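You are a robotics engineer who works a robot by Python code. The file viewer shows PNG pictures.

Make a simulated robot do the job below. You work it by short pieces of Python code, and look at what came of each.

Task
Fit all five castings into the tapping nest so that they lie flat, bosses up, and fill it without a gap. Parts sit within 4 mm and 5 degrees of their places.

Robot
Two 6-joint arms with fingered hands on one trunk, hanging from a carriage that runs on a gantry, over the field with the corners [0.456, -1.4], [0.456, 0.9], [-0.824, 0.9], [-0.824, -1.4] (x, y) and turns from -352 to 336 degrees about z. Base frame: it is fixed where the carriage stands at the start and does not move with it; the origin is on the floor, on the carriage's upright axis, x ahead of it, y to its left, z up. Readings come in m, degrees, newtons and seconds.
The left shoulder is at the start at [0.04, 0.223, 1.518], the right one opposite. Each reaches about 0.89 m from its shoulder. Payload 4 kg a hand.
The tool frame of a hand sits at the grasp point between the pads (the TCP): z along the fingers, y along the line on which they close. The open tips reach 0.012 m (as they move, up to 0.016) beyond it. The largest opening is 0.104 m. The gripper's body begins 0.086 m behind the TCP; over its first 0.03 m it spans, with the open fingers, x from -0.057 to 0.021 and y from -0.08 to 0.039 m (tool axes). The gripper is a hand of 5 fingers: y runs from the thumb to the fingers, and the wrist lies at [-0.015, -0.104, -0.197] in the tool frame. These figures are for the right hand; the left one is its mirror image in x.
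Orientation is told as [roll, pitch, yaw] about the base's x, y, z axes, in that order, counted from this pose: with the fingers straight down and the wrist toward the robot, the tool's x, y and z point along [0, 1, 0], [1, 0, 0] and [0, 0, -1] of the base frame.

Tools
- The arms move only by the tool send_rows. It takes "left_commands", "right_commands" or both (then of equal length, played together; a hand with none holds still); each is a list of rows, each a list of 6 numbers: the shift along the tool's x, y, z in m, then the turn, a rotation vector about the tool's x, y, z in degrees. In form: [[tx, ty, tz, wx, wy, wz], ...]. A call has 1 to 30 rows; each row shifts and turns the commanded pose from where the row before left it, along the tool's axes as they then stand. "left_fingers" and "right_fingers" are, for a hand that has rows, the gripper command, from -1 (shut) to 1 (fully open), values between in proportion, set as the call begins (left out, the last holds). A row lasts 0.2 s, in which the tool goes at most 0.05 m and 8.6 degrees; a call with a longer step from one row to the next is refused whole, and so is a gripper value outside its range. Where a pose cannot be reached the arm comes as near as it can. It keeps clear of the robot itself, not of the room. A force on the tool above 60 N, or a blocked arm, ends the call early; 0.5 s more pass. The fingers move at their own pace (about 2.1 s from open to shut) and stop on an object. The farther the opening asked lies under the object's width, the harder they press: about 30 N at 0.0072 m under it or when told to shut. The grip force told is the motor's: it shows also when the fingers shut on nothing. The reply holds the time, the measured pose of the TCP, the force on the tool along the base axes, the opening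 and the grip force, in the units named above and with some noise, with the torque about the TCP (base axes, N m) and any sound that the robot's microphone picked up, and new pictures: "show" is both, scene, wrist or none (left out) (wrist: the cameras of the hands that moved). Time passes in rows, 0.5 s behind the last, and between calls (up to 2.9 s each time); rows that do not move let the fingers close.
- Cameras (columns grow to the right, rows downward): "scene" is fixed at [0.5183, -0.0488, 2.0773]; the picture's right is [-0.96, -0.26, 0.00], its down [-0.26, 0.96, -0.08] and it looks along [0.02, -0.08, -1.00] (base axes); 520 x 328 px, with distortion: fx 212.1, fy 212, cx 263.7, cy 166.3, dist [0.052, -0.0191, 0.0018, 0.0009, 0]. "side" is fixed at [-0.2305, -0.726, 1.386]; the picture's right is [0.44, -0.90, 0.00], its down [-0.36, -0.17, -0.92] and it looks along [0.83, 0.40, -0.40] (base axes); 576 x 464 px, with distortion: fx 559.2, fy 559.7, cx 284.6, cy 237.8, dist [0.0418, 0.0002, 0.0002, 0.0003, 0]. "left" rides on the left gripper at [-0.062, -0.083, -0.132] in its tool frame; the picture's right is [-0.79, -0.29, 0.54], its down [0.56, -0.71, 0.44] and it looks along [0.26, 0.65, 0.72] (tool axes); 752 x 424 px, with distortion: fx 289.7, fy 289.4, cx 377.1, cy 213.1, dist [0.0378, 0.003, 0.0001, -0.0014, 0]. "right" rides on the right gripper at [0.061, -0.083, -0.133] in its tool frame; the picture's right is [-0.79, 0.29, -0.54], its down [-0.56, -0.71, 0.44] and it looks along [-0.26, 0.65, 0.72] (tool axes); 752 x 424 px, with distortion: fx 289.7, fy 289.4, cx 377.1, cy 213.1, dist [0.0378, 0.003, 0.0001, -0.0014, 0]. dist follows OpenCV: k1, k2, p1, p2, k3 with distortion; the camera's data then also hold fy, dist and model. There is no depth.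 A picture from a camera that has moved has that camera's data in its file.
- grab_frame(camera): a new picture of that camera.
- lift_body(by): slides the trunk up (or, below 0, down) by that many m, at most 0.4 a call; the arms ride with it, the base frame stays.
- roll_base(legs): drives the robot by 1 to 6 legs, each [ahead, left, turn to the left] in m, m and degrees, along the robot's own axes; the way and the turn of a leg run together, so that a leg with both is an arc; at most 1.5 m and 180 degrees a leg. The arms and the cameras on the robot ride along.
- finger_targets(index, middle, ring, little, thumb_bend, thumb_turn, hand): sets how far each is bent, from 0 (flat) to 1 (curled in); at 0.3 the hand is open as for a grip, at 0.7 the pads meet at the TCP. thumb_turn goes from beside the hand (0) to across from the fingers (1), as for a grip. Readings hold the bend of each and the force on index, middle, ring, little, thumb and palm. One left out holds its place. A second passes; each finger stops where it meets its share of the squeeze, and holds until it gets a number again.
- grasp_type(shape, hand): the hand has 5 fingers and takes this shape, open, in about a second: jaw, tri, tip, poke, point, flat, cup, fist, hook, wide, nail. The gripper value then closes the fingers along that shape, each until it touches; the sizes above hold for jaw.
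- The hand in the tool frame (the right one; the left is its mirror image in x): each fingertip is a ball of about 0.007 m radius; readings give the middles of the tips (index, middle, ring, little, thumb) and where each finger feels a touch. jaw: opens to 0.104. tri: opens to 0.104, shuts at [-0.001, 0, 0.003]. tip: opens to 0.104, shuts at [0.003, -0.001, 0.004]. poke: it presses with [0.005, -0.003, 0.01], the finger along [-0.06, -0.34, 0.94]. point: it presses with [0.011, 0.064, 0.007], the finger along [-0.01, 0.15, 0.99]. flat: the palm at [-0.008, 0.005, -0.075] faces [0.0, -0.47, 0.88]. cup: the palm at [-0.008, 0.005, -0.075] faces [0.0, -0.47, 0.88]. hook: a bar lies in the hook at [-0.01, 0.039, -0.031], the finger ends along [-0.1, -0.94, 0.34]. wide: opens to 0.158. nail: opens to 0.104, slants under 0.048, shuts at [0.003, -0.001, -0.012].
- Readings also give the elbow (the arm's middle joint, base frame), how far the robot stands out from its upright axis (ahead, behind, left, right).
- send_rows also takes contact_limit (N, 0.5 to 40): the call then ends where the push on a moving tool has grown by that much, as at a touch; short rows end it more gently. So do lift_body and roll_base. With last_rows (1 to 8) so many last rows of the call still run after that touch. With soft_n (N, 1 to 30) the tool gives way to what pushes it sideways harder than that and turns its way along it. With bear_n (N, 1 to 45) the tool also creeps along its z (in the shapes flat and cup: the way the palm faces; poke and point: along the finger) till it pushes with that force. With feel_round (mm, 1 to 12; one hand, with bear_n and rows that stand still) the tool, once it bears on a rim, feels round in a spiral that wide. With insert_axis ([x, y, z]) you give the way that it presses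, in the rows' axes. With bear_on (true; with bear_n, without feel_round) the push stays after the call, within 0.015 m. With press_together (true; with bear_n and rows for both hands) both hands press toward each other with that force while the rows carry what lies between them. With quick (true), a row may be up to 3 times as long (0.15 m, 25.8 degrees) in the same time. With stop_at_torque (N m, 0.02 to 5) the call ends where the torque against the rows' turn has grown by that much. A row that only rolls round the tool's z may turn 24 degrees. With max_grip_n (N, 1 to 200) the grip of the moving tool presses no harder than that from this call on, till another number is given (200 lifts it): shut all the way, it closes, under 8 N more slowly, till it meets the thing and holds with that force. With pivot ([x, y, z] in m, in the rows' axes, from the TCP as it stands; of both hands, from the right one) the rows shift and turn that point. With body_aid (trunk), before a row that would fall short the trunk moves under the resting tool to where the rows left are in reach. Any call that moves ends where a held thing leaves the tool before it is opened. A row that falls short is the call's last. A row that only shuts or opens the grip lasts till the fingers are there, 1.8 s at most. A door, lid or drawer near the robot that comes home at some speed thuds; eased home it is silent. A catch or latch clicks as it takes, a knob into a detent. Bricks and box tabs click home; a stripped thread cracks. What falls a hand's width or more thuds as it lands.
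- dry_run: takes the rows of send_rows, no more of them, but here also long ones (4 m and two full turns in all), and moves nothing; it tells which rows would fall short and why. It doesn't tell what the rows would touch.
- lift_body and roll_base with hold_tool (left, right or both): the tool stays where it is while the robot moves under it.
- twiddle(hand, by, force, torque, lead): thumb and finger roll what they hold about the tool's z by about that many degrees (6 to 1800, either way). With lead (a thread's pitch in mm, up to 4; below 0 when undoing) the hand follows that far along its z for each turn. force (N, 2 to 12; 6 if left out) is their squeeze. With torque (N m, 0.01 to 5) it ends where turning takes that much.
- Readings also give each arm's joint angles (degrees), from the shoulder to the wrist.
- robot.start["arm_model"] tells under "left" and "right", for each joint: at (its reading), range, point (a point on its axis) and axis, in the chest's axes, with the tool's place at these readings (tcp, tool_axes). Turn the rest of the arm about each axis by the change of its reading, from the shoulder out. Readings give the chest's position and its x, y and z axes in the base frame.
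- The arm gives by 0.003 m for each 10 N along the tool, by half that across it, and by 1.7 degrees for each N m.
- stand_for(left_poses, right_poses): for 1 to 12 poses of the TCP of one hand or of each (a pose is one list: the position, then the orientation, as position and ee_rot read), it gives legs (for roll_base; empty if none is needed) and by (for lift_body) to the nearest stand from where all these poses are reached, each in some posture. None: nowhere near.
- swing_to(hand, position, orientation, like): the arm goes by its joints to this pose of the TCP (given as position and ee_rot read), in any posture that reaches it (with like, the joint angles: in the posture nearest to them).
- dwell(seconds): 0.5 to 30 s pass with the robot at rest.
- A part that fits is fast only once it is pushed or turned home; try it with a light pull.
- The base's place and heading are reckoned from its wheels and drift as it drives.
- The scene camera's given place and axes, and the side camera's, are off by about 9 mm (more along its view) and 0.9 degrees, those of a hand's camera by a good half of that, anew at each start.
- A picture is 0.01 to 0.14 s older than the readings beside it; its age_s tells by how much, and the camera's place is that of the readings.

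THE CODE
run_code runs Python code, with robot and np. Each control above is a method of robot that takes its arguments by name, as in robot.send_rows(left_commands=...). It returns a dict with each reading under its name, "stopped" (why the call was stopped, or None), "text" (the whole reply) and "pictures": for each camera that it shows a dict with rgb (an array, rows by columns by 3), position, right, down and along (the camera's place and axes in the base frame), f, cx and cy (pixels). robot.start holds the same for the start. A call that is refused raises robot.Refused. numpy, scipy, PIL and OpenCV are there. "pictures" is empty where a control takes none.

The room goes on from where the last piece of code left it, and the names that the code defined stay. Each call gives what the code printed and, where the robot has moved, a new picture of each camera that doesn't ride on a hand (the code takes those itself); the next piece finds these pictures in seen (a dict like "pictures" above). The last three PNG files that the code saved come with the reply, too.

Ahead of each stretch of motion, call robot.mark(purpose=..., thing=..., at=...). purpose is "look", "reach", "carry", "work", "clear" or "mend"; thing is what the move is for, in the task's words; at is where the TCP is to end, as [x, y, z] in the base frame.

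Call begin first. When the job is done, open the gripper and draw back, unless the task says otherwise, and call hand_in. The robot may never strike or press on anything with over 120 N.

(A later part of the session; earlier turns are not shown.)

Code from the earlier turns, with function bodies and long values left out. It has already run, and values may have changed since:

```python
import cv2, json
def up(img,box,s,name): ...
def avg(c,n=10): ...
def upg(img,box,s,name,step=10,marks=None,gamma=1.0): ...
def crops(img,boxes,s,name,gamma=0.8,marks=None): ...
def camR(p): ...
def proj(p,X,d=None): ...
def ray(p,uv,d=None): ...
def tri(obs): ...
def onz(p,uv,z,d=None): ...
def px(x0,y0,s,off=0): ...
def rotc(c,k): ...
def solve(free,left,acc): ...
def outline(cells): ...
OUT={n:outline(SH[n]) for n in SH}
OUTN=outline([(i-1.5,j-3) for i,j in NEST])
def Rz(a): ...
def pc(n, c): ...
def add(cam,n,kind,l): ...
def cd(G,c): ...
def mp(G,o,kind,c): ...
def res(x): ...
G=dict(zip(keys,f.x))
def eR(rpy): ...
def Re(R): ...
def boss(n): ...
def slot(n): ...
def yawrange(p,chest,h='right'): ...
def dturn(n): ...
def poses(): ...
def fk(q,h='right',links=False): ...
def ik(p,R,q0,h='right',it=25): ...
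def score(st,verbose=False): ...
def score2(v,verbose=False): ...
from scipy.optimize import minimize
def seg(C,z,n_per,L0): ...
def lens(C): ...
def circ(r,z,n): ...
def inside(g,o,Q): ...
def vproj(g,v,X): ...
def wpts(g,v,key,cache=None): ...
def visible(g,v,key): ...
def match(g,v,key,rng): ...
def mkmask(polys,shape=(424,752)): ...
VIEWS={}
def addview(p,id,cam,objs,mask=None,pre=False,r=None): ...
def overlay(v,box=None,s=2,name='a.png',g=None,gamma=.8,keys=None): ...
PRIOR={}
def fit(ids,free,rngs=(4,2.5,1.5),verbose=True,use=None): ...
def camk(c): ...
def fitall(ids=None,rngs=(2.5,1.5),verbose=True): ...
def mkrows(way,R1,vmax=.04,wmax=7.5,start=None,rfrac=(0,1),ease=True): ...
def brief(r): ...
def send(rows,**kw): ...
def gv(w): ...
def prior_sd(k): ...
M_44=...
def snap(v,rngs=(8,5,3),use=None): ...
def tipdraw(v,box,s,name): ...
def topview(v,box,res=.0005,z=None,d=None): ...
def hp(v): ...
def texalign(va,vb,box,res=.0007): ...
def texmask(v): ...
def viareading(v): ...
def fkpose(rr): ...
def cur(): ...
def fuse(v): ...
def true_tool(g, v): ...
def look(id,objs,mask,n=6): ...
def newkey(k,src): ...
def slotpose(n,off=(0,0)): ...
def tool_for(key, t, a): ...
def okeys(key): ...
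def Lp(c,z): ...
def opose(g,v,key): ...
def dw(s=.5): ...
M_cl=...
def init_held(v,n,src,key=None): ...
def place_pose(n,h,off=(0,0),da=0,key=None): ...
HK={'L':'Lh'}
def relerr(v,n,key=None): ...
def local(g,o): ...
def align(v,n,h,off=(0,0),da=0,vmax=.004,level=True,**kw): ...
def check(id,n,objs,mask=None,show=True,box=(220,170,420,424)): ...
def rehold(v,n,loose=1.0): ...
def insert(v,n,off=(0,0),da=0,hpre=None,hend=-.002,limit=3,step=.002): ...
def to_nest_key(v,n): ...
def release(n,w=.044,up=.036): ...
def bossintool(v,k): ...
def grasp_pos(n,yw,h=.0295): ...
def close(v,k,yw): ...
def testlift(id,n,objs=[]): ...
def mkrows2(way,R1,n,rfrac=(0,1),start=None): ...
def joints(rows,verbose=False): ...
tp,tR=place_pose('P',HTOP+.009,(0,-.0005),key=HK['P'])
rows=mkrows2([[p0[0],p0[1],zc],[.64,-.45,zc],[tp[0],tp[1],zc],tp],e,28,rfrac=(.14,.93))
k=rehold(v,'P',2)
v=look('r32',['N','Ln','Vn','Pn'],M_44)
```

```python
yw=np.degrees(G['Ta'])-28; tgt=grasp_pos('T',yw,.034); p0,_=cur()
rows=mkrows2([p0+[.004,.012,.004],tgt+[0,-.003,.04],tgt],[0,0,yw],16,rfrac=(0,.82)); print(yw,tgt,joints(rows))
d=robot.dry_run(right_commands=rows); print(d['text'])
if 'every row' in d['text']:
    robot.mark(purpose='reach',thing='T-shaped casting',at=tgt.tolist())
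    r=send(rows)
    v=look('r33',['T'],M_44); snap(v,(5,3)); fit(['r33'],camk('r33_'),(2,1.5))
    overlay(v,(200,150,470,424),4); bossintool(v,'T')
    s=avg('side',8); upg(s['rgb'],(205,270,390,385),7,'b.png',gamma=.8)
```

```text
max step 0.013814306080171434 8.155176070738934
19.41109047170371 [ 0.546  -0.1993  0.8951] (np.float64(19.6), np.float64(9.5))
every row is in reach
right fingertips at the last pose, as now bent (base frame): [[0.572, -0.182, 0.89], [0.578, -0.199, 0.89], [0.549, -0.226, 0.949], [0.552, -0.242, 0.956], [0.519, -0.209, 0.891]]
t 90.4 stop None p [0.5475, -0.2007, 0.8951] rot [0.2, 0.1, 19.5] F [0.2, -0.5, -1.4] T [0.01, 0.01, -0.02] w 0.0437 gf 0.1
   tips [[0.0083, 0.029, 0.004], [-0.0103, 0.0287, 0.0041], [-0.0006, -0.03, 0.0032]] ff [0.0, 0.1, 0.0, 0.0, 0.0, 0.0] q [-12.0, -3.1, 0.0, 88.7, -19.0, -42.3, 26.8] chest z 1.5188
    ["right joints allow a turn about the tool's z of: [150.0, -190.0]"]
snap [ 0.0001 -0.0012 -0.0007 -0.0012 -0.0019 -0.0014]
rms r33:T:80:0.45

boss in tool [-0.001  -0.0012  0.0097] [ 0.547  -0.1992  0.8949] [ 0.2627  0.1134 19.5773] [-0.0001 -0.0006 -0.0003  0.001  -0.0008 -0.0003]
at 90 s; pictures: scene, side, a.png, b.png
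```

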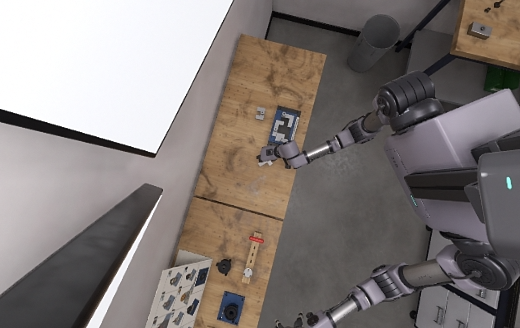

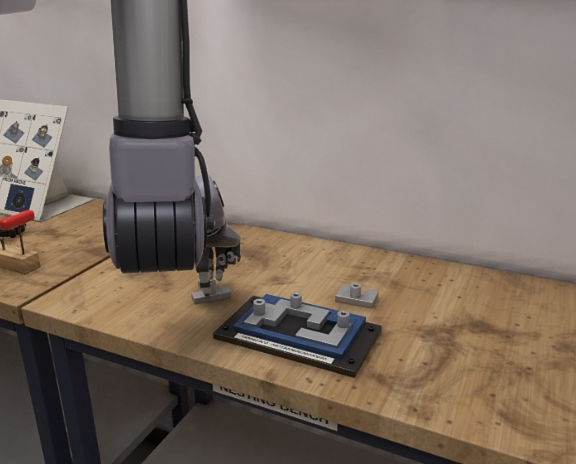

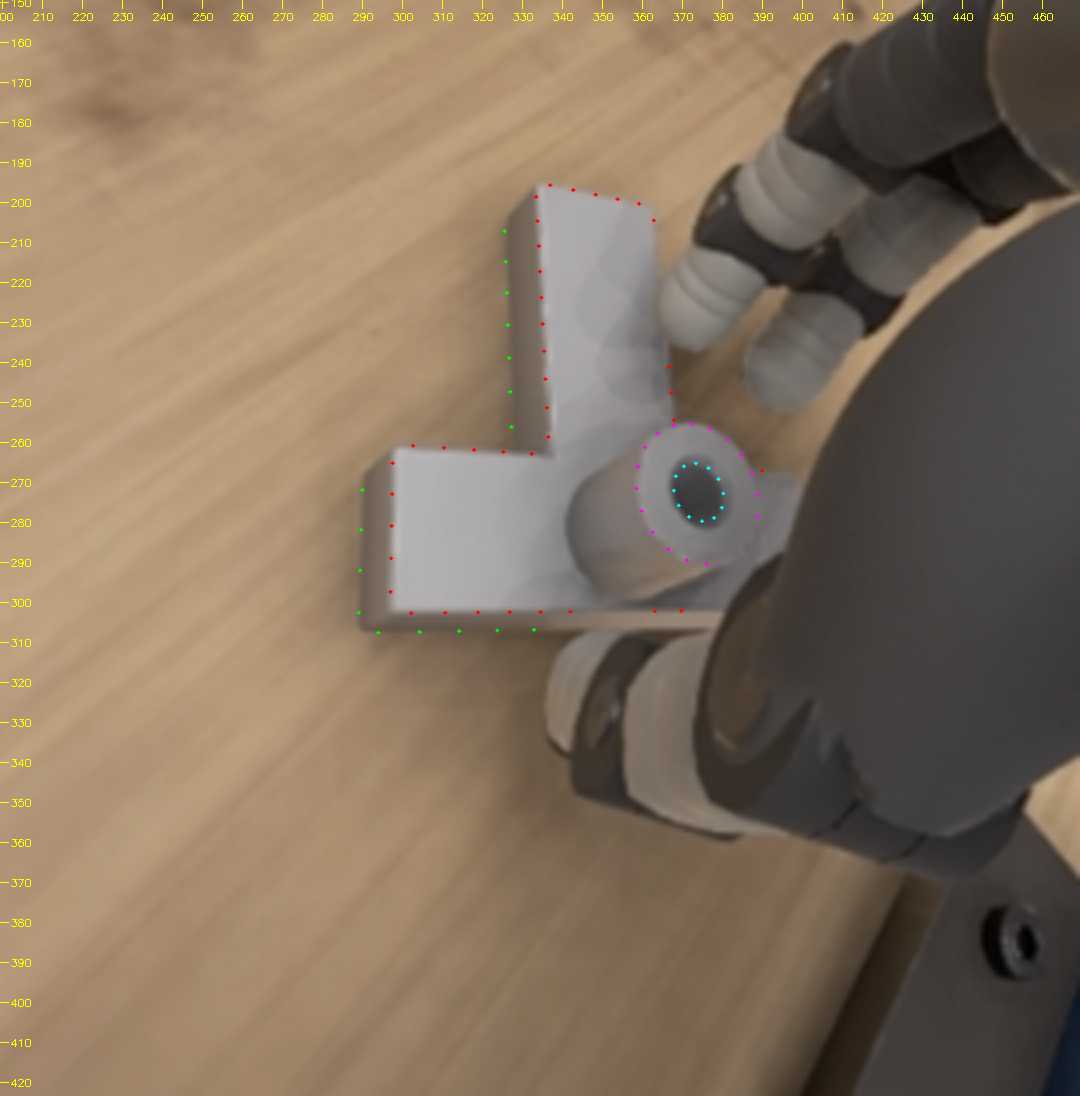

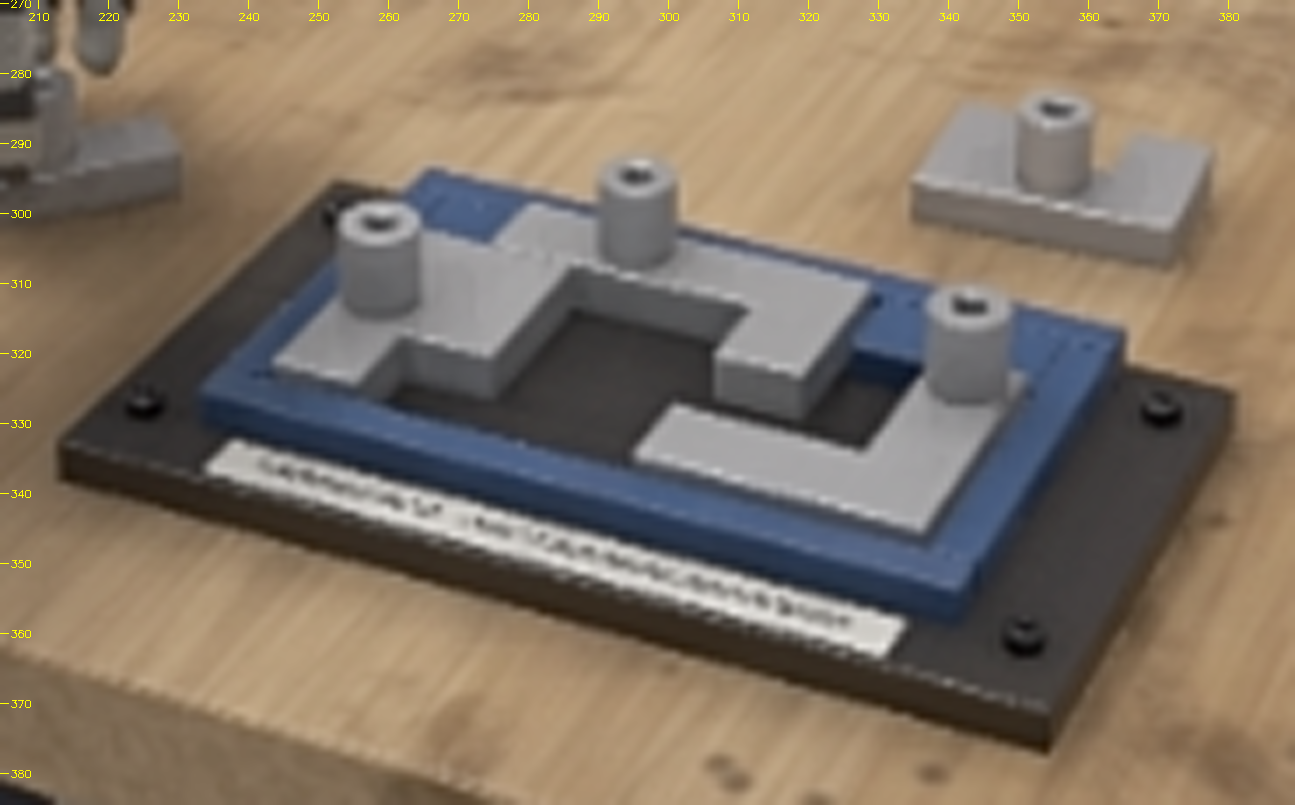

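```python
addview(s,'s6','side',['N','U','Ln','Vn','Pn'],mkmask([[(100,180),(245,180),(245,285),(100,285)]],(464,576)))
r=close(v,'T',yw)
v=look('r34',['Tg'],M_cl); newkey('Tg','T')
for i in range(6): G['r34_%d'%i]=G['r33_%d'%i]
fit(['r34'],okeys('Tg'),(6,4,2,1.5)); init_held(v,'T','Tg'); HK['T']='Th'; overlay(v,(250,170,440,360),4)
```

```text
[[ 0.0002 -0.0009  0.0065 -0.1138 -0.2625  0.1659]]
t 93.1 stop None p [0.5461, -0.1998, 0.888] rot [-0.4, -0.2, 19.0] F [-1.1, -0.5, 0.4] T [0.01, 0.01, 0.0] w 0.0101 gf 17.0
   tips [[0.0058, 0.0102, 0.0042], [-0.0101, 0.0089, 0.0024], [0.0005, -0.0157, 0.0035]] ff [7.5, 8.1, 0.1, 0.1, 13.8, 0.0] q [-11.9, -3.5, 0.0, 86.8, -21.5, -40.5, 28.8] chest z 1.5188
    ["right joints allow a turn about the tool's z of: [150.0, -190.0]", 'right_mean force: [-0.08, -0.09, -0.07]', 'right_touch: [[0.0032, 0.007, 0.0041], [-0.0074, 0.0056, 0.0045], -, -, [-0.0002, -0.0111, 0.0025]]']
rms r34:Tg:62:0.49
Tgx 545.73±0.15 | Tgy -200.99±0.11 | Tga 43.93±0.24
held [-0.0019 -0.0011  0.0031] [ 0.3313  0.3082 24.7841]
at 93 s; pictures: scene, side, a.png
```

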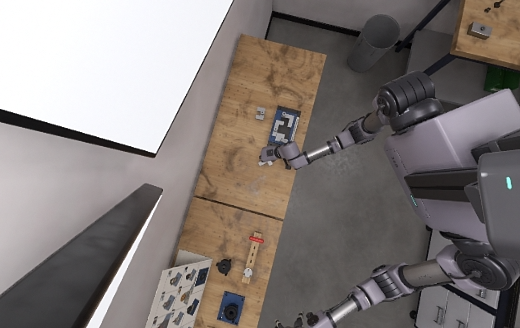

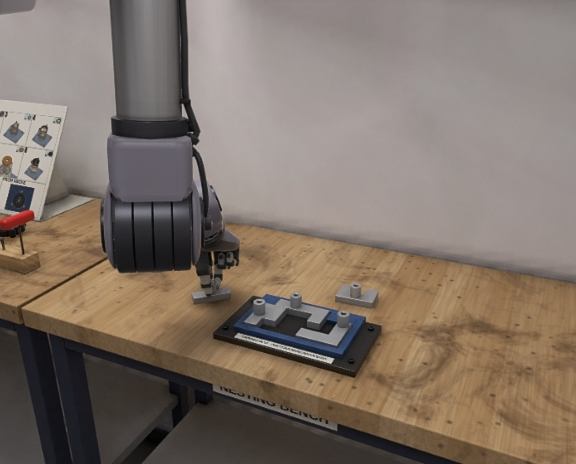

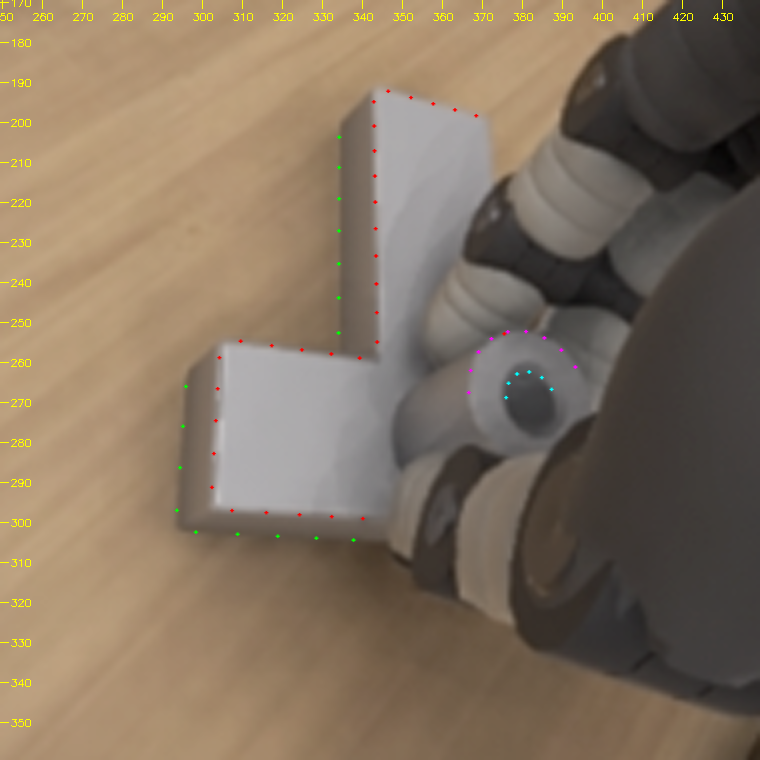

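```python
M_clT=mkmask([[(752,424),(600,424),(530,325),(450,358),(425,355),(380,338),(348,322),(342,302),(346,283),(362,276),(385,278),(395,268),(394,253),(382,246),(370,251),(360,263),(351,254),(355,236),(364,218),(374,198),(388,176),(405,160),(458,124),(500,108),(752,150)]])
M_keep=M_cl; M_cl=M_clT
v=testlift('r35','T')
def hs(k): print({s:round(float(G[k+s])*(1000 if s in 'xyz' else 57.3),2) for s in ['x','y','z','a','rx','ry']})
for i in range(2):
    dw(1.0); v=look('r36',[HK['T']],M_cl); hs(rehold(v,'T',3))
overlay(v,(250,170,440,360),4)
```

```text
t 94.0 stop None p [0.5464, -0.1995, 0.8952] rot [-0.2, -0.5, 19.0] F [-0.7, -0.4, -1.4] T [-0.01, 0.01, 0.0] w 0.0089 gf 19.5
   tips [[0.0058, 0.0102, 0.0042], [-0.0101, 0.0098, 0.0041], [-0.0007, -0.0149, 0.0018]] ff [10.1, 10.8, 0.1, 0.1, 18.3, 0.0] q [-12.2, -3.6, 0.0, 88.8, -20.9, -42.0, 27.9] chest z 1.5188
    ["right joints allow a turn about the tool's z of: [150.0, -190.0]", 'right_touch: [[0.0033, 0.0066, 0.0041], [-0.0071, 0.0056, 0.0045], -, -, [-0.0001, -0.0104, 0.0031]]']
{'x': np.float64(-1.97), 'y': np.float64(-0.39), 'z': np.float64(3.56), 'a': np.float64(24.28), 'rx': np.float64(1.68), 'ry': np.float64(-0.13)}
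t 95.0 p [0.5464, -0.1995, 0.895] Fm [0.2, -0.17, -1.28] T [-0.04, 0.0, 0.02] w 0.0088 gf 19.8 ff [10.0, 11.1, 0.0, 0.1, 18.2, 0.1] 
   tips [[0.0058, 0.0102, 0.0042], [-0.0101, 0.0098, 0.0041], [0.0002, -0.0148, 0.0029]] touch [[0.0028, 0.0069, 0.0039], [-0.0061, 0.0065, 0.0052], None, None, [-0.0007, -0.0099, 0.0028]] [0.67, 0.68, 1.0, 1.0, 0.63, 1.0]
{'x': -1.98, 'y': -0.4, 'z': 3.61, 'a': 24.3, 'rx': 1.62, 'ry': -0.18}
t 96.0 p [0.5464, -0.1995, 0.895] Fm [0.05, -0.17, -1.08] T [0.02, 0.01, 0.03] w 0.0088 gf 19.7 ff [10.0, 10.9, 0.0, 0.0, 18.2, 0.0] 
   tips [[0.0058, 0.0102, 0.0042], [-0.0101, 0.0098, 0.0041], [0.0002, -0.0148, 0.0029]] touch [[0.0032, 0.0066, 0.0043], [-0.007, 0.006, 0.0048], None, None, [0.0002, -0.0097, 0.0036]] [0.67, 0.68, 1.0, 1.0, 0.63, 1.0]
{'x': -1.99, 'y': -0.39, 'z': 3.62, 'a': 24.31, 'rx': 1.61, 'ry': -0.17}
at 96 s; pictures: scene, side, a.png
```

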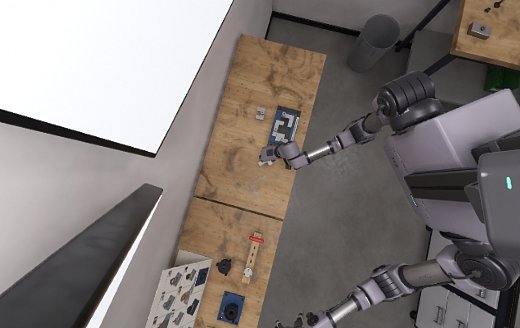

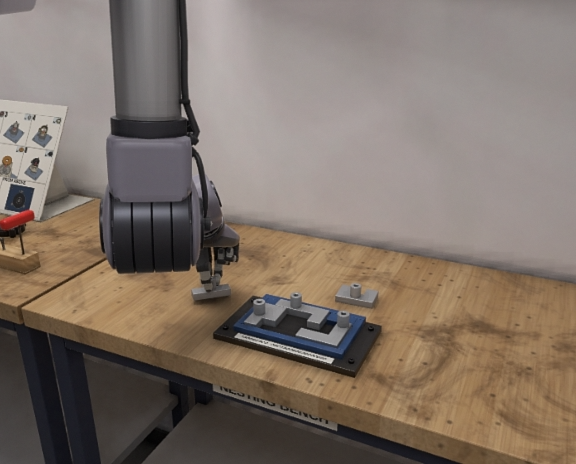

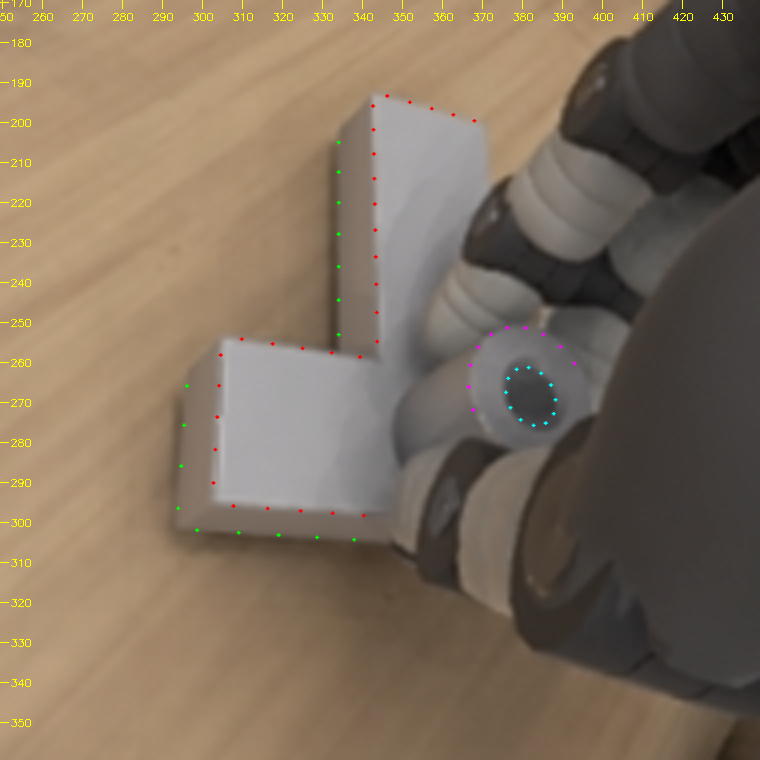

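```python
def reanchor(n,idg,v):
    w=VIEWS[idg]; keep=HK[n]; o=w['objs']; w['objs']=[n+'h']; HK[n]=n+'h'; k0=rehold(w,n,3); w['objs']=o; HK[n]=keep
    for s in ['z','rx','ry']:
        mu,sd=PRIOR[n+'h'+s]; PRIOR[n+'h'+s]=(mu+G[keep+s]-G[k0+s],sd)
    hs(k0); hs(rehold(v,n,.6))
reanchor('T','r34',v)
tp,tR=place_pose('T',.018,(0,0),key=HK['T']); e=Re(tR); print(tp,e)
p0,_=cur(); zc=.950
rows=mkrows2([[p0[0],p0[1],zc],[tp[0],tp[1],zc],tp],e,17,rfrac=(.15,.78)); print(joints(rows)); d=robot.dry_run(right_commands=rows); print(d['text'])
if 'every row' in d['text']:
    robot.mark(purpose='carry',thing='T-shaped casting',at=tp.tolist())
    r=send(rows)
    v=look('r37',['N','Ln','Vn','Pn','U',HK['T']],M_cl); snap(v,(4,3),use=['N','Ln','Vn','Pn','U']); k=rehold(v,'T',1)
    M,b=fitall(verbose=False); hs(k); relerr(v,'T')
    for n in 'LVP': relerr(v,n,n+'n')
    overlay(v,(130,100,450,400),4)
```

```text
{'x': -1.86, 'y': -1.14, 'z': 3.07, 'a': 24.86, 'rx': 0.02, 'ry': 0.05}
{'x': -2.02, 'y': -0.37, 'z': 3.65, 'a': 24.19, 'rx': 1.9, 'ry': 0.05}
[ 0.4769 -0.3742  0.9192] [ -0.052   -1.9042 -24.1344]
max step 0.019508956460832245 4.373340305427646
(np.float64(17.8), np.float64(5.5))
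every row is in reach
right fingertips at the last pose, as now bent (base frame): [[0.489, -0.373, 0.915], [0.483, -0.388, 0.915], [0.46, -0.396, 0.985], [0.451, -0.41, 0.99], [0.464, -0.368, 0.916]]
t 99.8 stop None p [0.4776, -0.3749, 0.9196] rot [-0.2, -1.7, -24.1] F [0.3, -0.7, -1.4] T [0.01, -0.02, 0.01] w 0.009 gf 19.7
   tips [[0.0058, 0.0102, 0.0042], [-0.0101, 0.0098, 0.0041], [-0.0011, -0.0156, 0.0021]] ff [11.0, 11.2, 0.0, 0.0, 18.7, 0.1] q [-32.6, 2.8, 0.0, 101.9, -39.0, -57.0, 81.9] chest z 1.5188
    ["right joints allow a turn about the tool's z of: [90.0, -210.0]", 'right_touch: [[0.0036, 0.0068, 0.0043], [-0.0073, 0.0055, 0.0035], -, -, [-0.0002, -0.0098, 0.0034]]']
snap [-0.0006 -0.0004 -0.0004  0.0005  0.0004 -0.001 ]
{'x': -2.06, 'y': -0.69, 'z': 3.42, 'a': 25.61, 'rx': 1.87, 'ry': 0.22}
T offset mm [ 0.4341  1.0744 18.7588] rot [0.182  0.1138 1.4767] corner dx -0.5 1.37 dy 0.75 2.62 dz 18.6 18.9
L offset mm [0.3158 0.664  0.    ] rot [ 0.      0.     -0.4512] corner dx -0.16 0.6 dy 0.57 0.95 dz 0.0 0.0
V offset mm [0.3598 0.3427 0.    ] rot [0.     0.     0.0037] corner dx 0.36 0.36 dy 0.34 0.34 dz 0.0 0.0
P offset mm [ 0.3429 -0.1115  0.    ] rot [0.     0.     0.5471] corner dx 0.23 0.69 dy -0.46 0.23 dz 0.0 0.0
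at 100 s; pictures: scene, side, a.png
```

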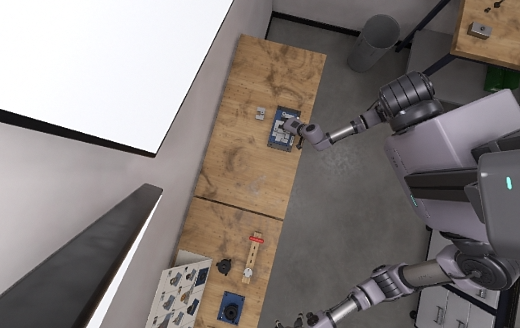

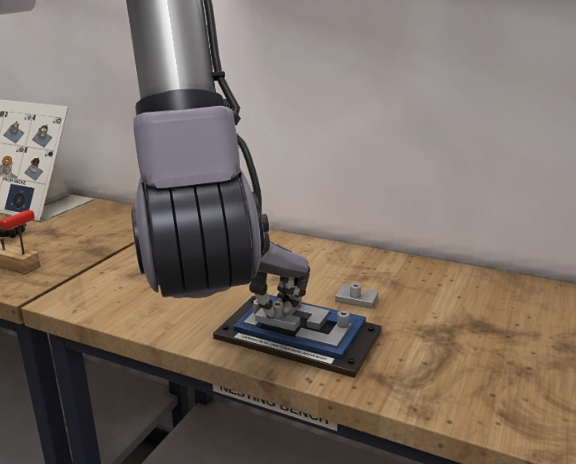

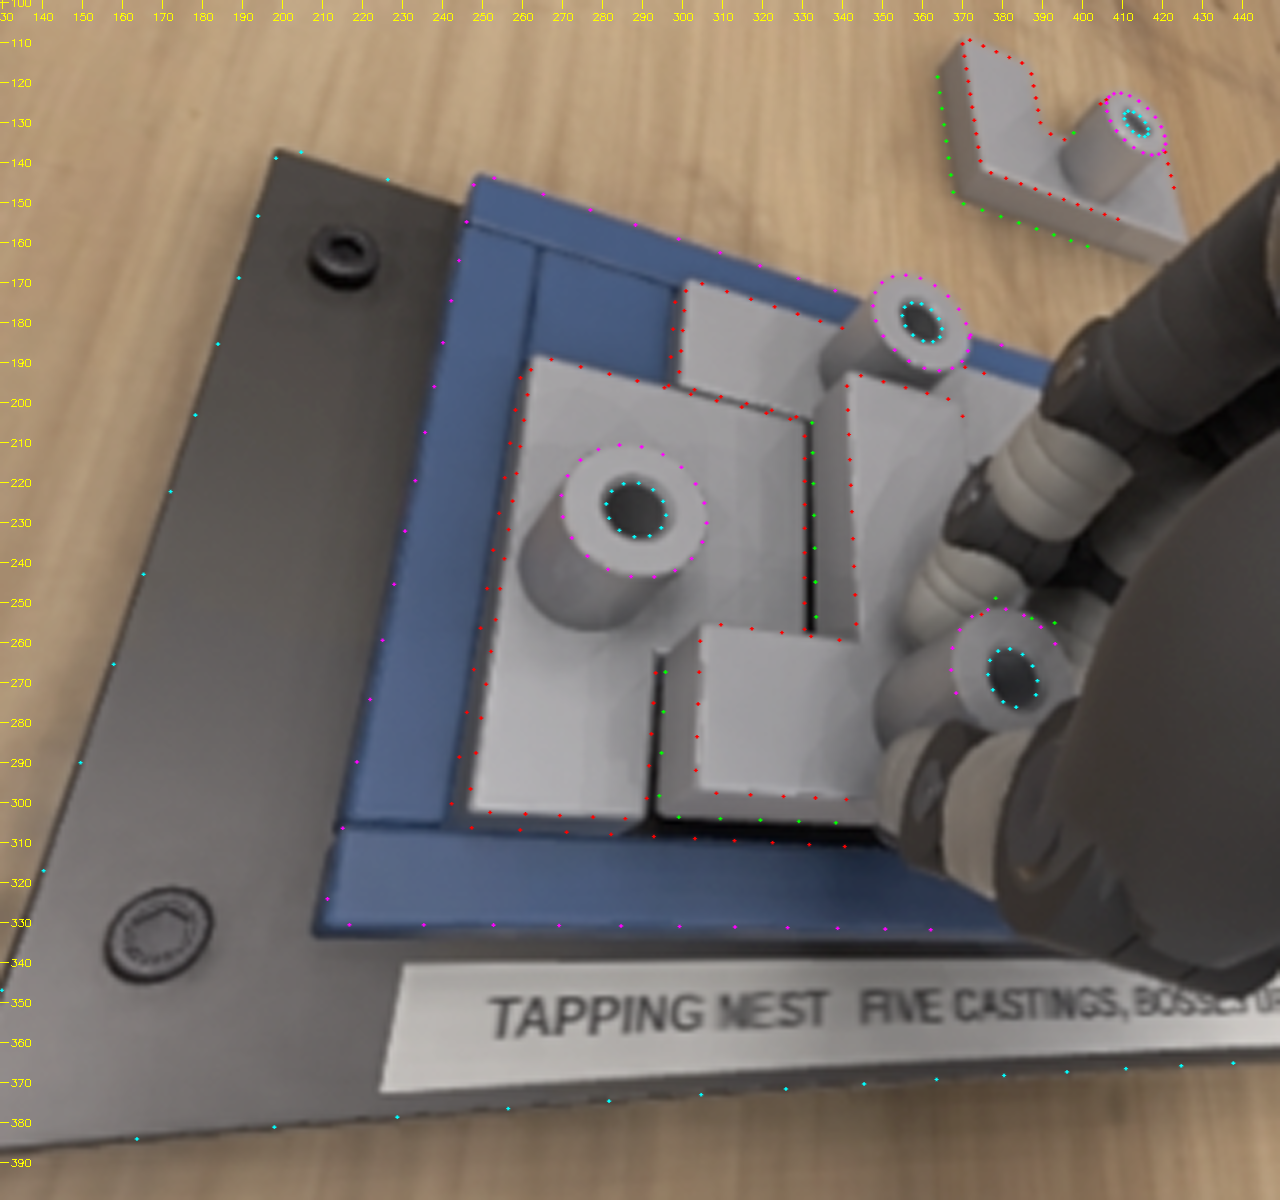

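```python
def poly(n,x,y,a):
    C=OUT[n][0]*G['cell']-OUT[n][1]*G['g']; return (np.c_[C,np.zeros(len(C))]@Rz(a).T)[:,:2]+[x,y]
def dens(Pl): return np.vstack([a+(b-a)*np.linspace(0,1,8)[:-1,None] for a,b in zip(Pl,np.roll(Pl,-1,0))])
def sdist(pts_,Pl):
    Q=(Pl*1000).astype(np.float32); return np.array([cv2.pointPolygonTest(Q,(float(p[0]*1000),float(p[1]*1000)),True) for p in pts_])
def gaps(n,x,y,a,others):
    Pl=poly(n,x,y,a); C=OUTN[0]*G['cell']+OUTN[1]*.0004; Nn=(np.c_[C,np.zeros(len(C))]@Rz(G['Na']).T)[:,:2]+[G['Nx'],G['Ny']]
    out={'wall':min(sdist(dens(Pl),Nn).min(),(-sdist(Nn,Pl)).min())}
    for o in others:
        Q=poly(o,G[o+'nx'],G[o+'ny'],G[o+'na']); out[o]=min((-sdist(dens(Pl),Q)).min(),(-sdist(dens(Q),Pl)).min())
    return out
def best(n,others):
    t,a=slotpose(n)
    f=minimize(lambda u:np.log(np.sum(np.exp(-8*np.array(list(gaps(n,t[0]+u[0]/1e3,t[1]+u[1]/1e3,a+np.radians(u[2]),others).values())))))/8,[0,0,0],method='Nelder-Mead',options=dict(initial_simplex=np.vstack([np.zeros(3),np.eye(3)*.4])))
    u=f.x; print('best',u,gaps(n,t[0]+u[0]/1e3,t[1]+u[1]/1e3,a+np.radians(u[2]),others)); return (u[0]/1e3,u[1]/1e3),u[2]
def nowgaps(v,n,others):
    R,t=opose(G,v,HK[n]); print('gaps now',{k:round(float(x),2) for k,x in gaps(n,t[0],t[1],np.arctan2(R[1,0],R[0,0]),others).items()})
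offT,daT=best('T','LVP'); nowgaps(v,'T','LVP')
r=align(v,'T',.0138,off=offT,da=daT,vmax=.003,contact_limit=3)
v=check('r38','T',['N','Ln','Vn','Pn','U'],box=(200,140,440,360)); nowgaps(v,'T','LVP')
```

```text
best [ 0.1701 -0.0574  0.0041] {'wall': np.float64(1.0877926047224034), 'L': np.float64(1.089762931929756), 'V': np.float64(0.6437227681332023), 'P': np.float64(0.6487528734502637)}
gaps now {'wall': 0.45, 'L': 0.57, 'V': 1.49, 'P': -1.24}
move mm [-0.2788 -1.0814 -4.961 ] deg [-0.1152 -0.1812 -1.4688]
t 100.6 stop None p [0.4786, -0.3745, 0.914] rot [0.0, -1.9, -25.5] F [-0.2, -0.2, -1.8] T [0.03, 0.01, -0.01] w 0.009 gf 20.0
   tips [[0.0058, 0.0102, 0.0042], [-0.0101, 0.0098, 0.0041], [-0.0011, -0.0156, 0.0021]] ff [11.0, 11.3, 0.1, 0.1, 18.7, 0.0] q [-32.4, 2.6, 0.0, 100.7, -39.9, -56.9, 84.0] chest z 1.5188
    ["right joints allow a turn about the tool's z of: [90.0, -210.0]", 'right_touch: [[0.0027, 0.0065, 0.0036], [-0.0065, 0.0062, 0.0043], -, -, [0.0005, -0.0099, 0.0029]]']
snap [ 0.0002  0.0003 -0.0009  0.0012 -0.0008 -0.0016]
rms r38:N:92:0.60 r38:Ln:52:0.39 r38:Pn:77:0.38 r38:U:92:0.42 r38:Th24:68:0.43
Th24x -2.12±0.12 | Th24y -0.60±0.18 | Th24z 3.56±0.22 | Th24a 25.65±0.25 | Th24rx 1.92±0.18 | Th24ry 0.13±0.19
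T offset mm [ 0.017  -0.3224 13.8824] rot [ 0.1324 -0.111   0.1645] corner dx -0.09 0.12 dy -0.36 -0.15 dz 13.78 14.03
gaps now {'wall': 0.84, 'L': 1.21, 'V': 0.35, 'P': 0.94}
at 101 s; pictures: scene, side, a.png
```

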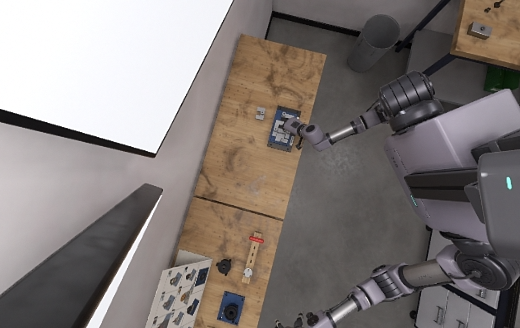

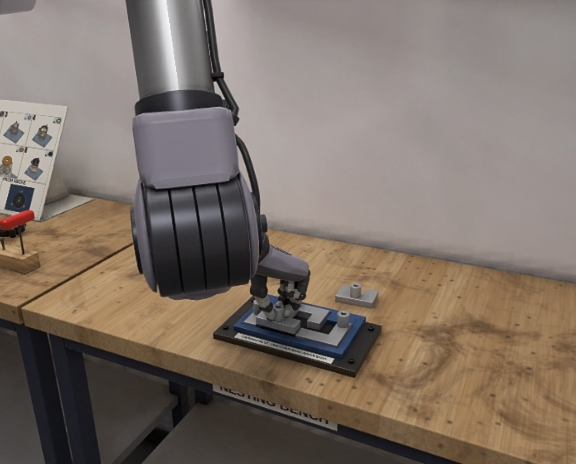

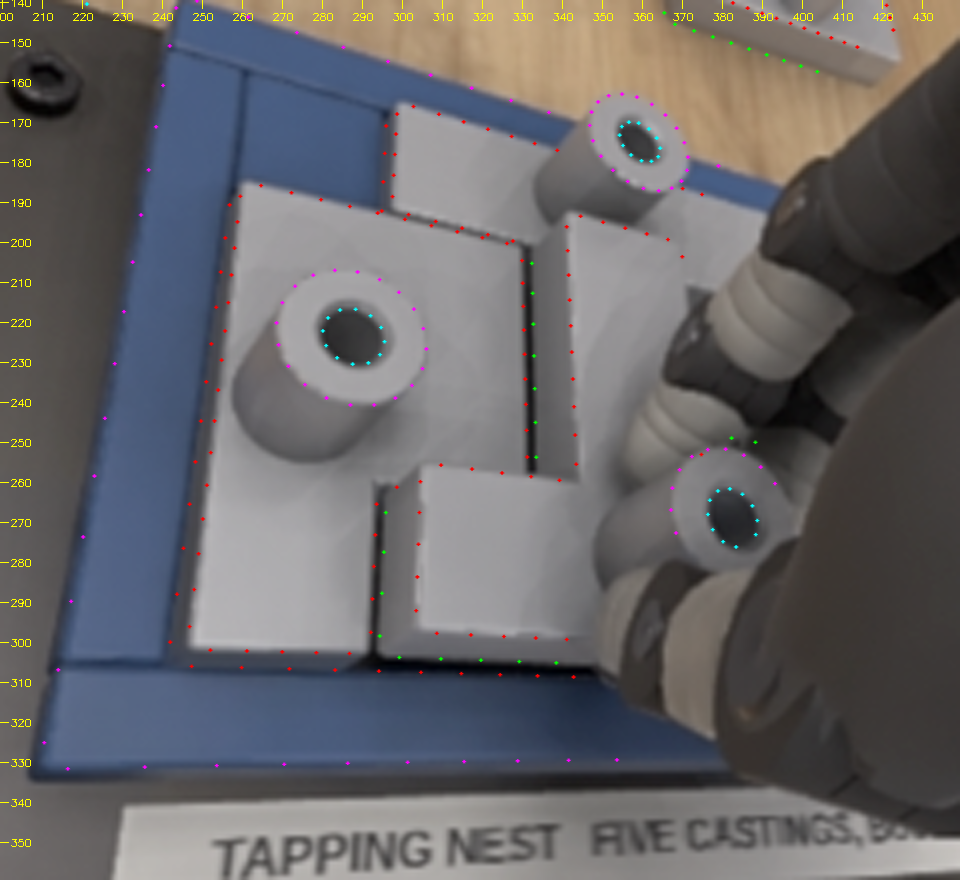

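```python
r=insert(v,'T',off=offT,da=daT,hpre=.0132,step=.0018)
v=check('r39','T',['N','Ln','Vn','Pn','U'],box=(200,120,440,360)); nowgaps(v,'T','LVP')
```

```text
move mm [ 0.2115  0.3256 -0.6888] deg [-0.1172  0.0301 -0.1549]
t 103.4 stop stopped in row 10 (right hand): the force on the tool changed by as much as was asked; the commanded pose now lies on the row's line, as far along as the tool got p [0.4774, -0.3741, 0.8995] rot [-0.1, -1.9, -25.5] F [-1.1, -0.9, 0.8] T [0.05, 0.03, 0.01] w 0.0089 gf 20.6
   tips [[0.0058, 0.0102, 0.0042], [-0.0101, 0.0098, 0.0041], [0.0008, -0.0154, 0.0027]] ff [11.9, 11.3, 0.1, 0.0, 19.0, 0.1] q [-31.3, 2.5, 0.0, 97.1, -41.2, -54.9, 85.9] chest z 1.5188
    ["right joints allow a turn about the tool's z of: [110.0, -220.0]", "stopped in row 10 (right hand): the force on the tool changed by as much as was asked; the commanded pose now lies on the row's line, as far along as the tool got", 'right_touch: [[0.0032, 0.0066, 0.004], [-0.0072, 0.0056, 0.0054], -, -, [-0.0003, -0.011, 0.003]]']
snap [ 0.0005  0.0004  0.0002  0.0008 -0.0021 -0.0015]
rms r39:N:93:0.69 r39:Ln:55:0.43 r39:Pn:82:0.53 r39:U:94:0.42 r39:Th25:53:0.53
Th25x -1.97±0.14 | Th25y -0.18±0.20 | Th25z 3.69±0.23 | Th25a 26.19±0.31 | Th25rx 1.92±0.18 | Th25ry 0.16±0.20
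T offset mm [ 0.4635  0.0091 -1.0769] rot [ 0.0886 -0.0099  0.7957] corner dx -0.04 0.96 dy -0.16 0.84 dz -1.13 -1.02
gaps now {'wall': 0.89, 'L': 0.65, 'V': 0.55, 'P': 0.43}
at 103 s; pictures: scene, side, a.png
```

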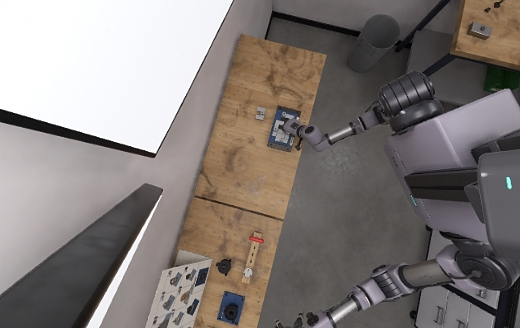

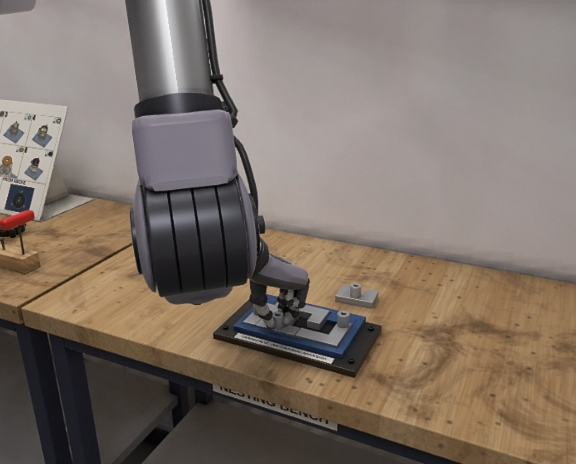

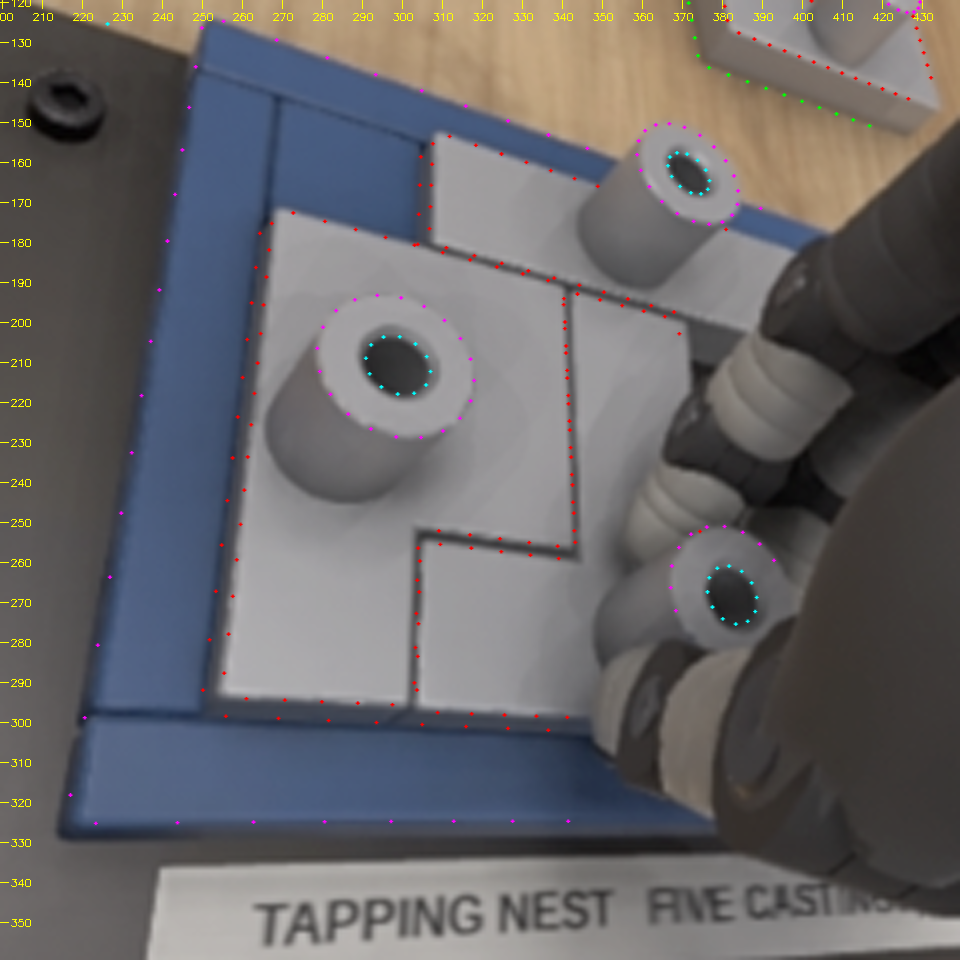

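```python
r=align(v,'T',-.0005,off=(-.0004,.0007),da=.3,vmax=.001,level=False,contact_limit=4)
v=check('r40','T',['N','Ln','Vn','Pn','U'],show=False)
to_nest_key(v,'T')
r=release('T',w=.04)
M_40=cv2.dilate(M_44,np.ones((7,7),np.uint8))
v=look('r41',['N','Ln','Vn','Pn','Tn','U'],M_40); snap(v,(4,3),use=['N','U']); fit(['r41'],okeys('Tn')+okeys('Pn')+okeys('Ln'),(2.5,1.5,1.0))
for n in 'LVPT': relerr(v,n,n+'n')
overlay(v,(180,120,450,400),4)
```

```text
move mm [-0.8449  0.7256  0.5741] deg [ 0.      0.     -0.4929]
t 104.0 stop None p [0.4773, -0.3761, 0.9002] rot [0.0, -2.0, -25.9] F [1.3, 0.4, -1.2] T [-0.01, -0.01, 0.01] w 0.0089 gf 20.2
   tips [[0.0058, 0.0102, 0.0042], [-0.0101, 0.0098, 0.0041], [0.0008, -0.0154, 0.0027]] ff [12.5, 10.7, 0.1, 0.1, 18.3, 0.0] q [-31.4, 2.4, 0.0, 97.3, -41.3, -55.3, 86.1] chest z 1.5188
    ["right joints allow a turn about the tool's z of: [100.0, -220.0]", 'right_touch: [[0.003, 0.0063, 0.0043], [-0.0067, 0.0063, 0.0037], -, -, [-0.0009, -0.0098, 0.0031]]']
snap [ 0.0004  0.0002 -0.0007 -0.0014 -0.0029 -0.003 ]
rms r40:N:92:0.76 r40:Ln:57:0.58 r40:Pn:82:0.44 r40:U:95:0.43 r40:Th26:53:0.39
Th26x -2.17±0.13 | Th26y -0.38±0.19 | Th26z 3.58±0.22 | Th26a 25.36±0.28 | Th26rx 1.81±0.18 | Th26ry 0.15±0.19
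T offset mm [-0.1705 -0.3621 -0.0383] rot [ 0.0305 -0.1044 -0.4619] corner dx -0.46 0.12 dy -0.85 -0.26 dz -0.08 0.08
t 106.6 stop None p [0.4766, -0.3736, 0.9368] rot [0.0, -1.9, -26.0] F [-0.3, 0.0, -0.2] T [0.01, 0.0, 0.03] w 0.0415 gf 0.0
   tips [[0.0079, 0.0272, 0.0041], [-0.01, 0.027, 0.003], [0.0004, -0.0281, 0.0024]] ff [0.0, 0.1, 0.0, 0.0, 0.0, 0.0] q [-33.3, 2.2, 0.0, 105.8, -38.8, -60.4, 81.2] chest z 1.5188
    ["right joints allow a turn about the tool's z of: [80.0, -200.0]"]
snap [-0.0006  0.0004 -0.0002  0.0019  0.0013  0.0013]
rms r41:N:73:0.66 r41:Ln:69:0.32 r41:Pn:82:0.47 r41:Tn:71:0.43 r41:U:87:0.39
Tnx 474.81±0.13 | Tny -374.89±0.16 | Tna -0.01±0.30 | Pnx 499.90±0.11 | Pny -327.22±0.11 | Pna -179.97±0.29 | Lnx 548.03±0.13 | Lny -374.88±0.16 | Lna -0.45±0.30
L offset mm [0.2715 1.106  0.    ] rot [ 0.      0.     -0.5139] corner dx -0.27 0.59 dy 1.0 1.43 dz 0.0 0.0
V offset mm [0.3598 0.3427 0.    ] rot [0.     0.     0.0037] corner dx 0.36 0.36 dy 0.34 0.34 dz 0.0 0.0
P offset mm [0.1827 0.8318 0.    ] rot [ 0.      0.     -0.0289] corner dx 0.16 0.19 dy 0.81 0.85 dz 0.0 0.0
T offset mm [-0.9671  1.182   0.    ] rot [ 0.     0.    -0.082] corner dx -1.02 -0.92 dy 1.1 1.2 dz 0.0 0.0
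at 107 s; pictures: scene, side, a.png
```

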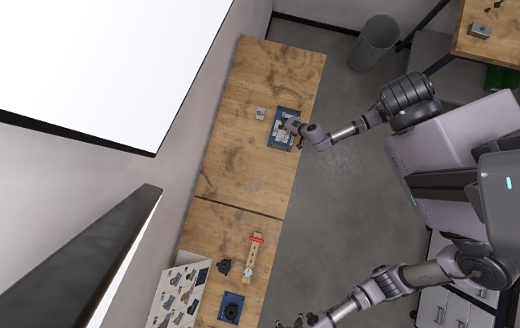

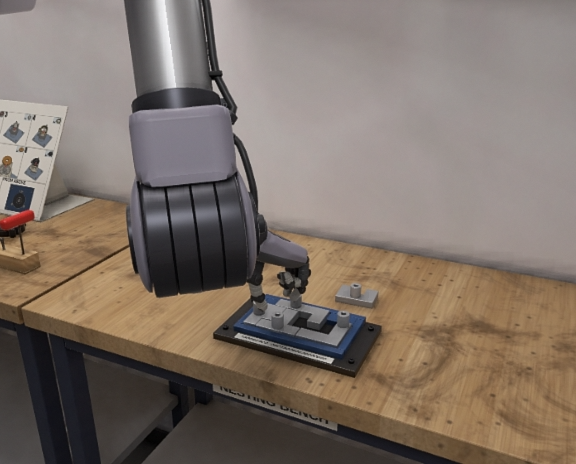

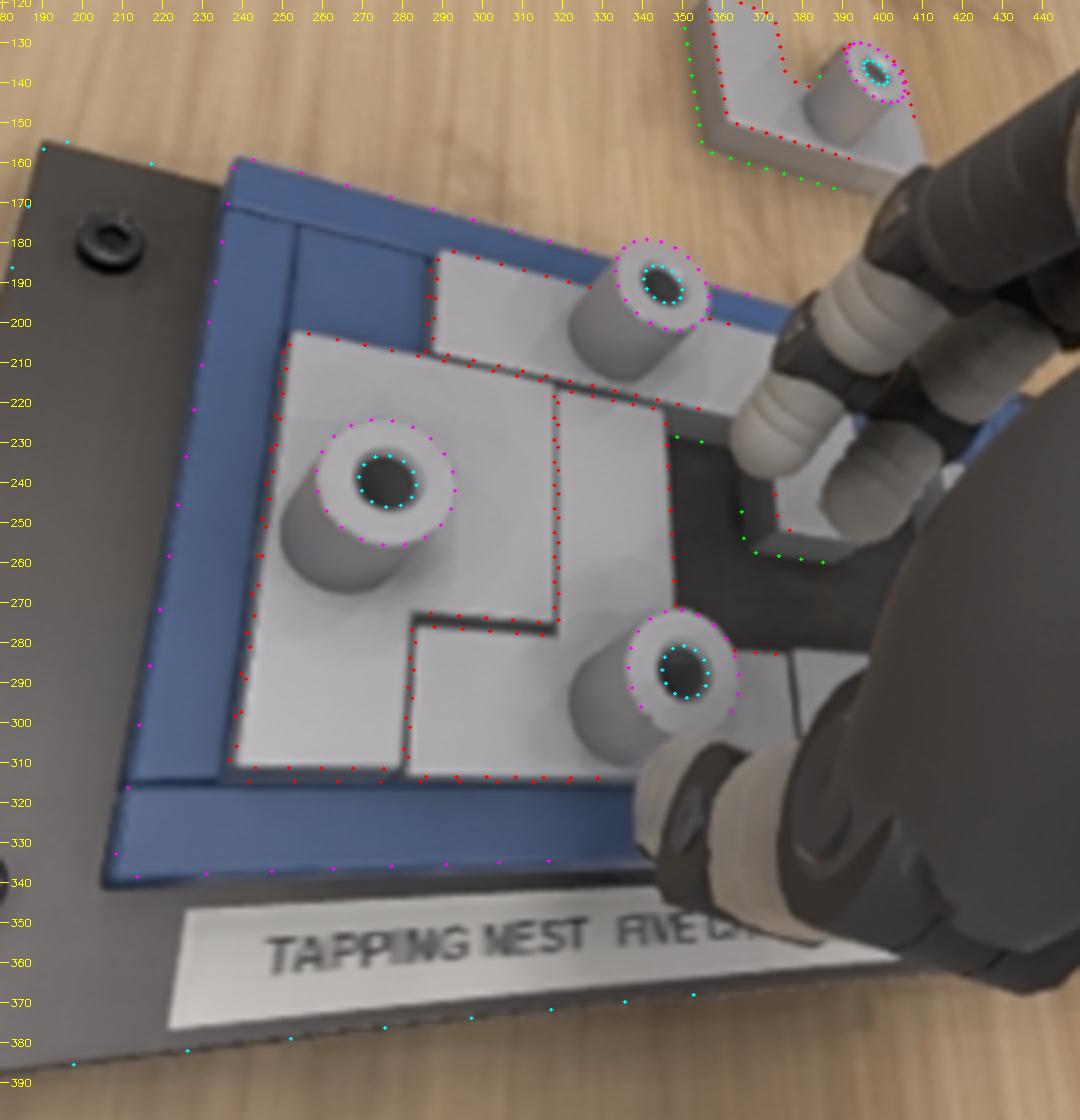

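```python
newkey('Pn0','Pn')
for i,w in VIEWS.items():
    if i!='r41': w['objs']=['Pn0' if k=='Pn' else k for k in w['objs']]
for i in ['r39','r40']: VIEWS.pop(i)
yw=np.degrees(G['Ua'])-16; tgt=grasp_pos('U',yw,.034); p0,_=cur()
rows=mkrows2([p0+[.012,-.005,.003],tgt+[-.003,0,.042],tgt],[0,0,yw],10,rfrac=(0,.8)); print(yw,tgt,joints(rows))
d=robot.dry_run(right_commands=rows); print(d['text'])
if 'every row' in d['text']:
    robot.mark(purpose='reach',thing='U-shaped casting',at=tgt.tolist())
    r=send(rows,right_fingers=gv(.044))
    v=look('r42',['U'],M_44); snap(v,(5,3))
    s=avg('side',8); upg(s['rgb'],(205,270,390,385),7,'b.png',gamma=.8)
    M,b=fitall(verbose=False)
    for n in 'LVPT': relerr(v,n,n+'n')
    overlay(v,(200,150,470,424),4); bossintool(v,'U')
```

```text
max step 0.02856679140148925 1.8305159097765742
-12.547561861143619 [ 0.6471 -0.4507  0.895 ] (np.float64(27.7), np.float64(4.9))
every row is in reach
right fingertips at the last pose, as now bent (base frame): [[0.675, -0.45, 0.89], [0.671, -0.468, 0.89], [0.634, -0.475, 0.949], [0.628, -0.49, 0.956], [0.619, -0.446, 0.891]]
t 109.1 stop None p [0.6467, -0.4509, 0.8934] rot [-0.2, 0.1, -12.9] F [-0.2, 0.1, -0.1] T [-0.01, 0.01, -0.01] w 0.0445 gf 0.0
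   tips [[0.0083, 0.029, 0.0043], [-0.0101, 0.0291, 0.0039], [-0.0003, -0.03, 0.0033]] ff [0.0, 0.1, 0.0, 0.1, 0.0, 0.0] q [-18.3, 27.3, 0.0, 80.4, -10.3, -42.9, 70.4] chest z 1.5188
    ["right joints allow a turn about the tool's z of: [130.0, -130.0]"]
snap [ 0.0002 -0.0006 -0.0003 -0.0003 -0.0002  0.0009]
L offset mm [0.3493 0.6886 0.    ] rot [ 0.      0.     -0.4838] corner dx -0.16 0.65 dy 0.59 0.99 dz 0.0 0.0
V offset mm [0.3621 0.3653 0.    ] rot [ 0.      0.     -0.0051] corner dx 0.36 0.37 dy 0.36 0.37 dz 0.0 0.0
P offset mm [0.2412 0.7484 0.    ] rot [ 0.      0.     -0.1088] corner dx 0.17 0.26 dy 0.68 0.82 dz 0.0 0.0
T offset mm [-1.0003  0.8431  0.    ] rot [ 0.      0.     -0.1372] corner dx -1.09 -0.91 dy 0.7 0.87 dz 0.0 0.0
boss in tool [-0.0017 -0.0003  0.0088] [ 0.647  -0.4502  0.8939] [ -0.1803   0.0108 -12.9265] [ 0.0001 -0.0003 -0.0001  0.0006  0.0002  0.0002]
at 109 s; pictures: scene, side, b.png, a.png
```

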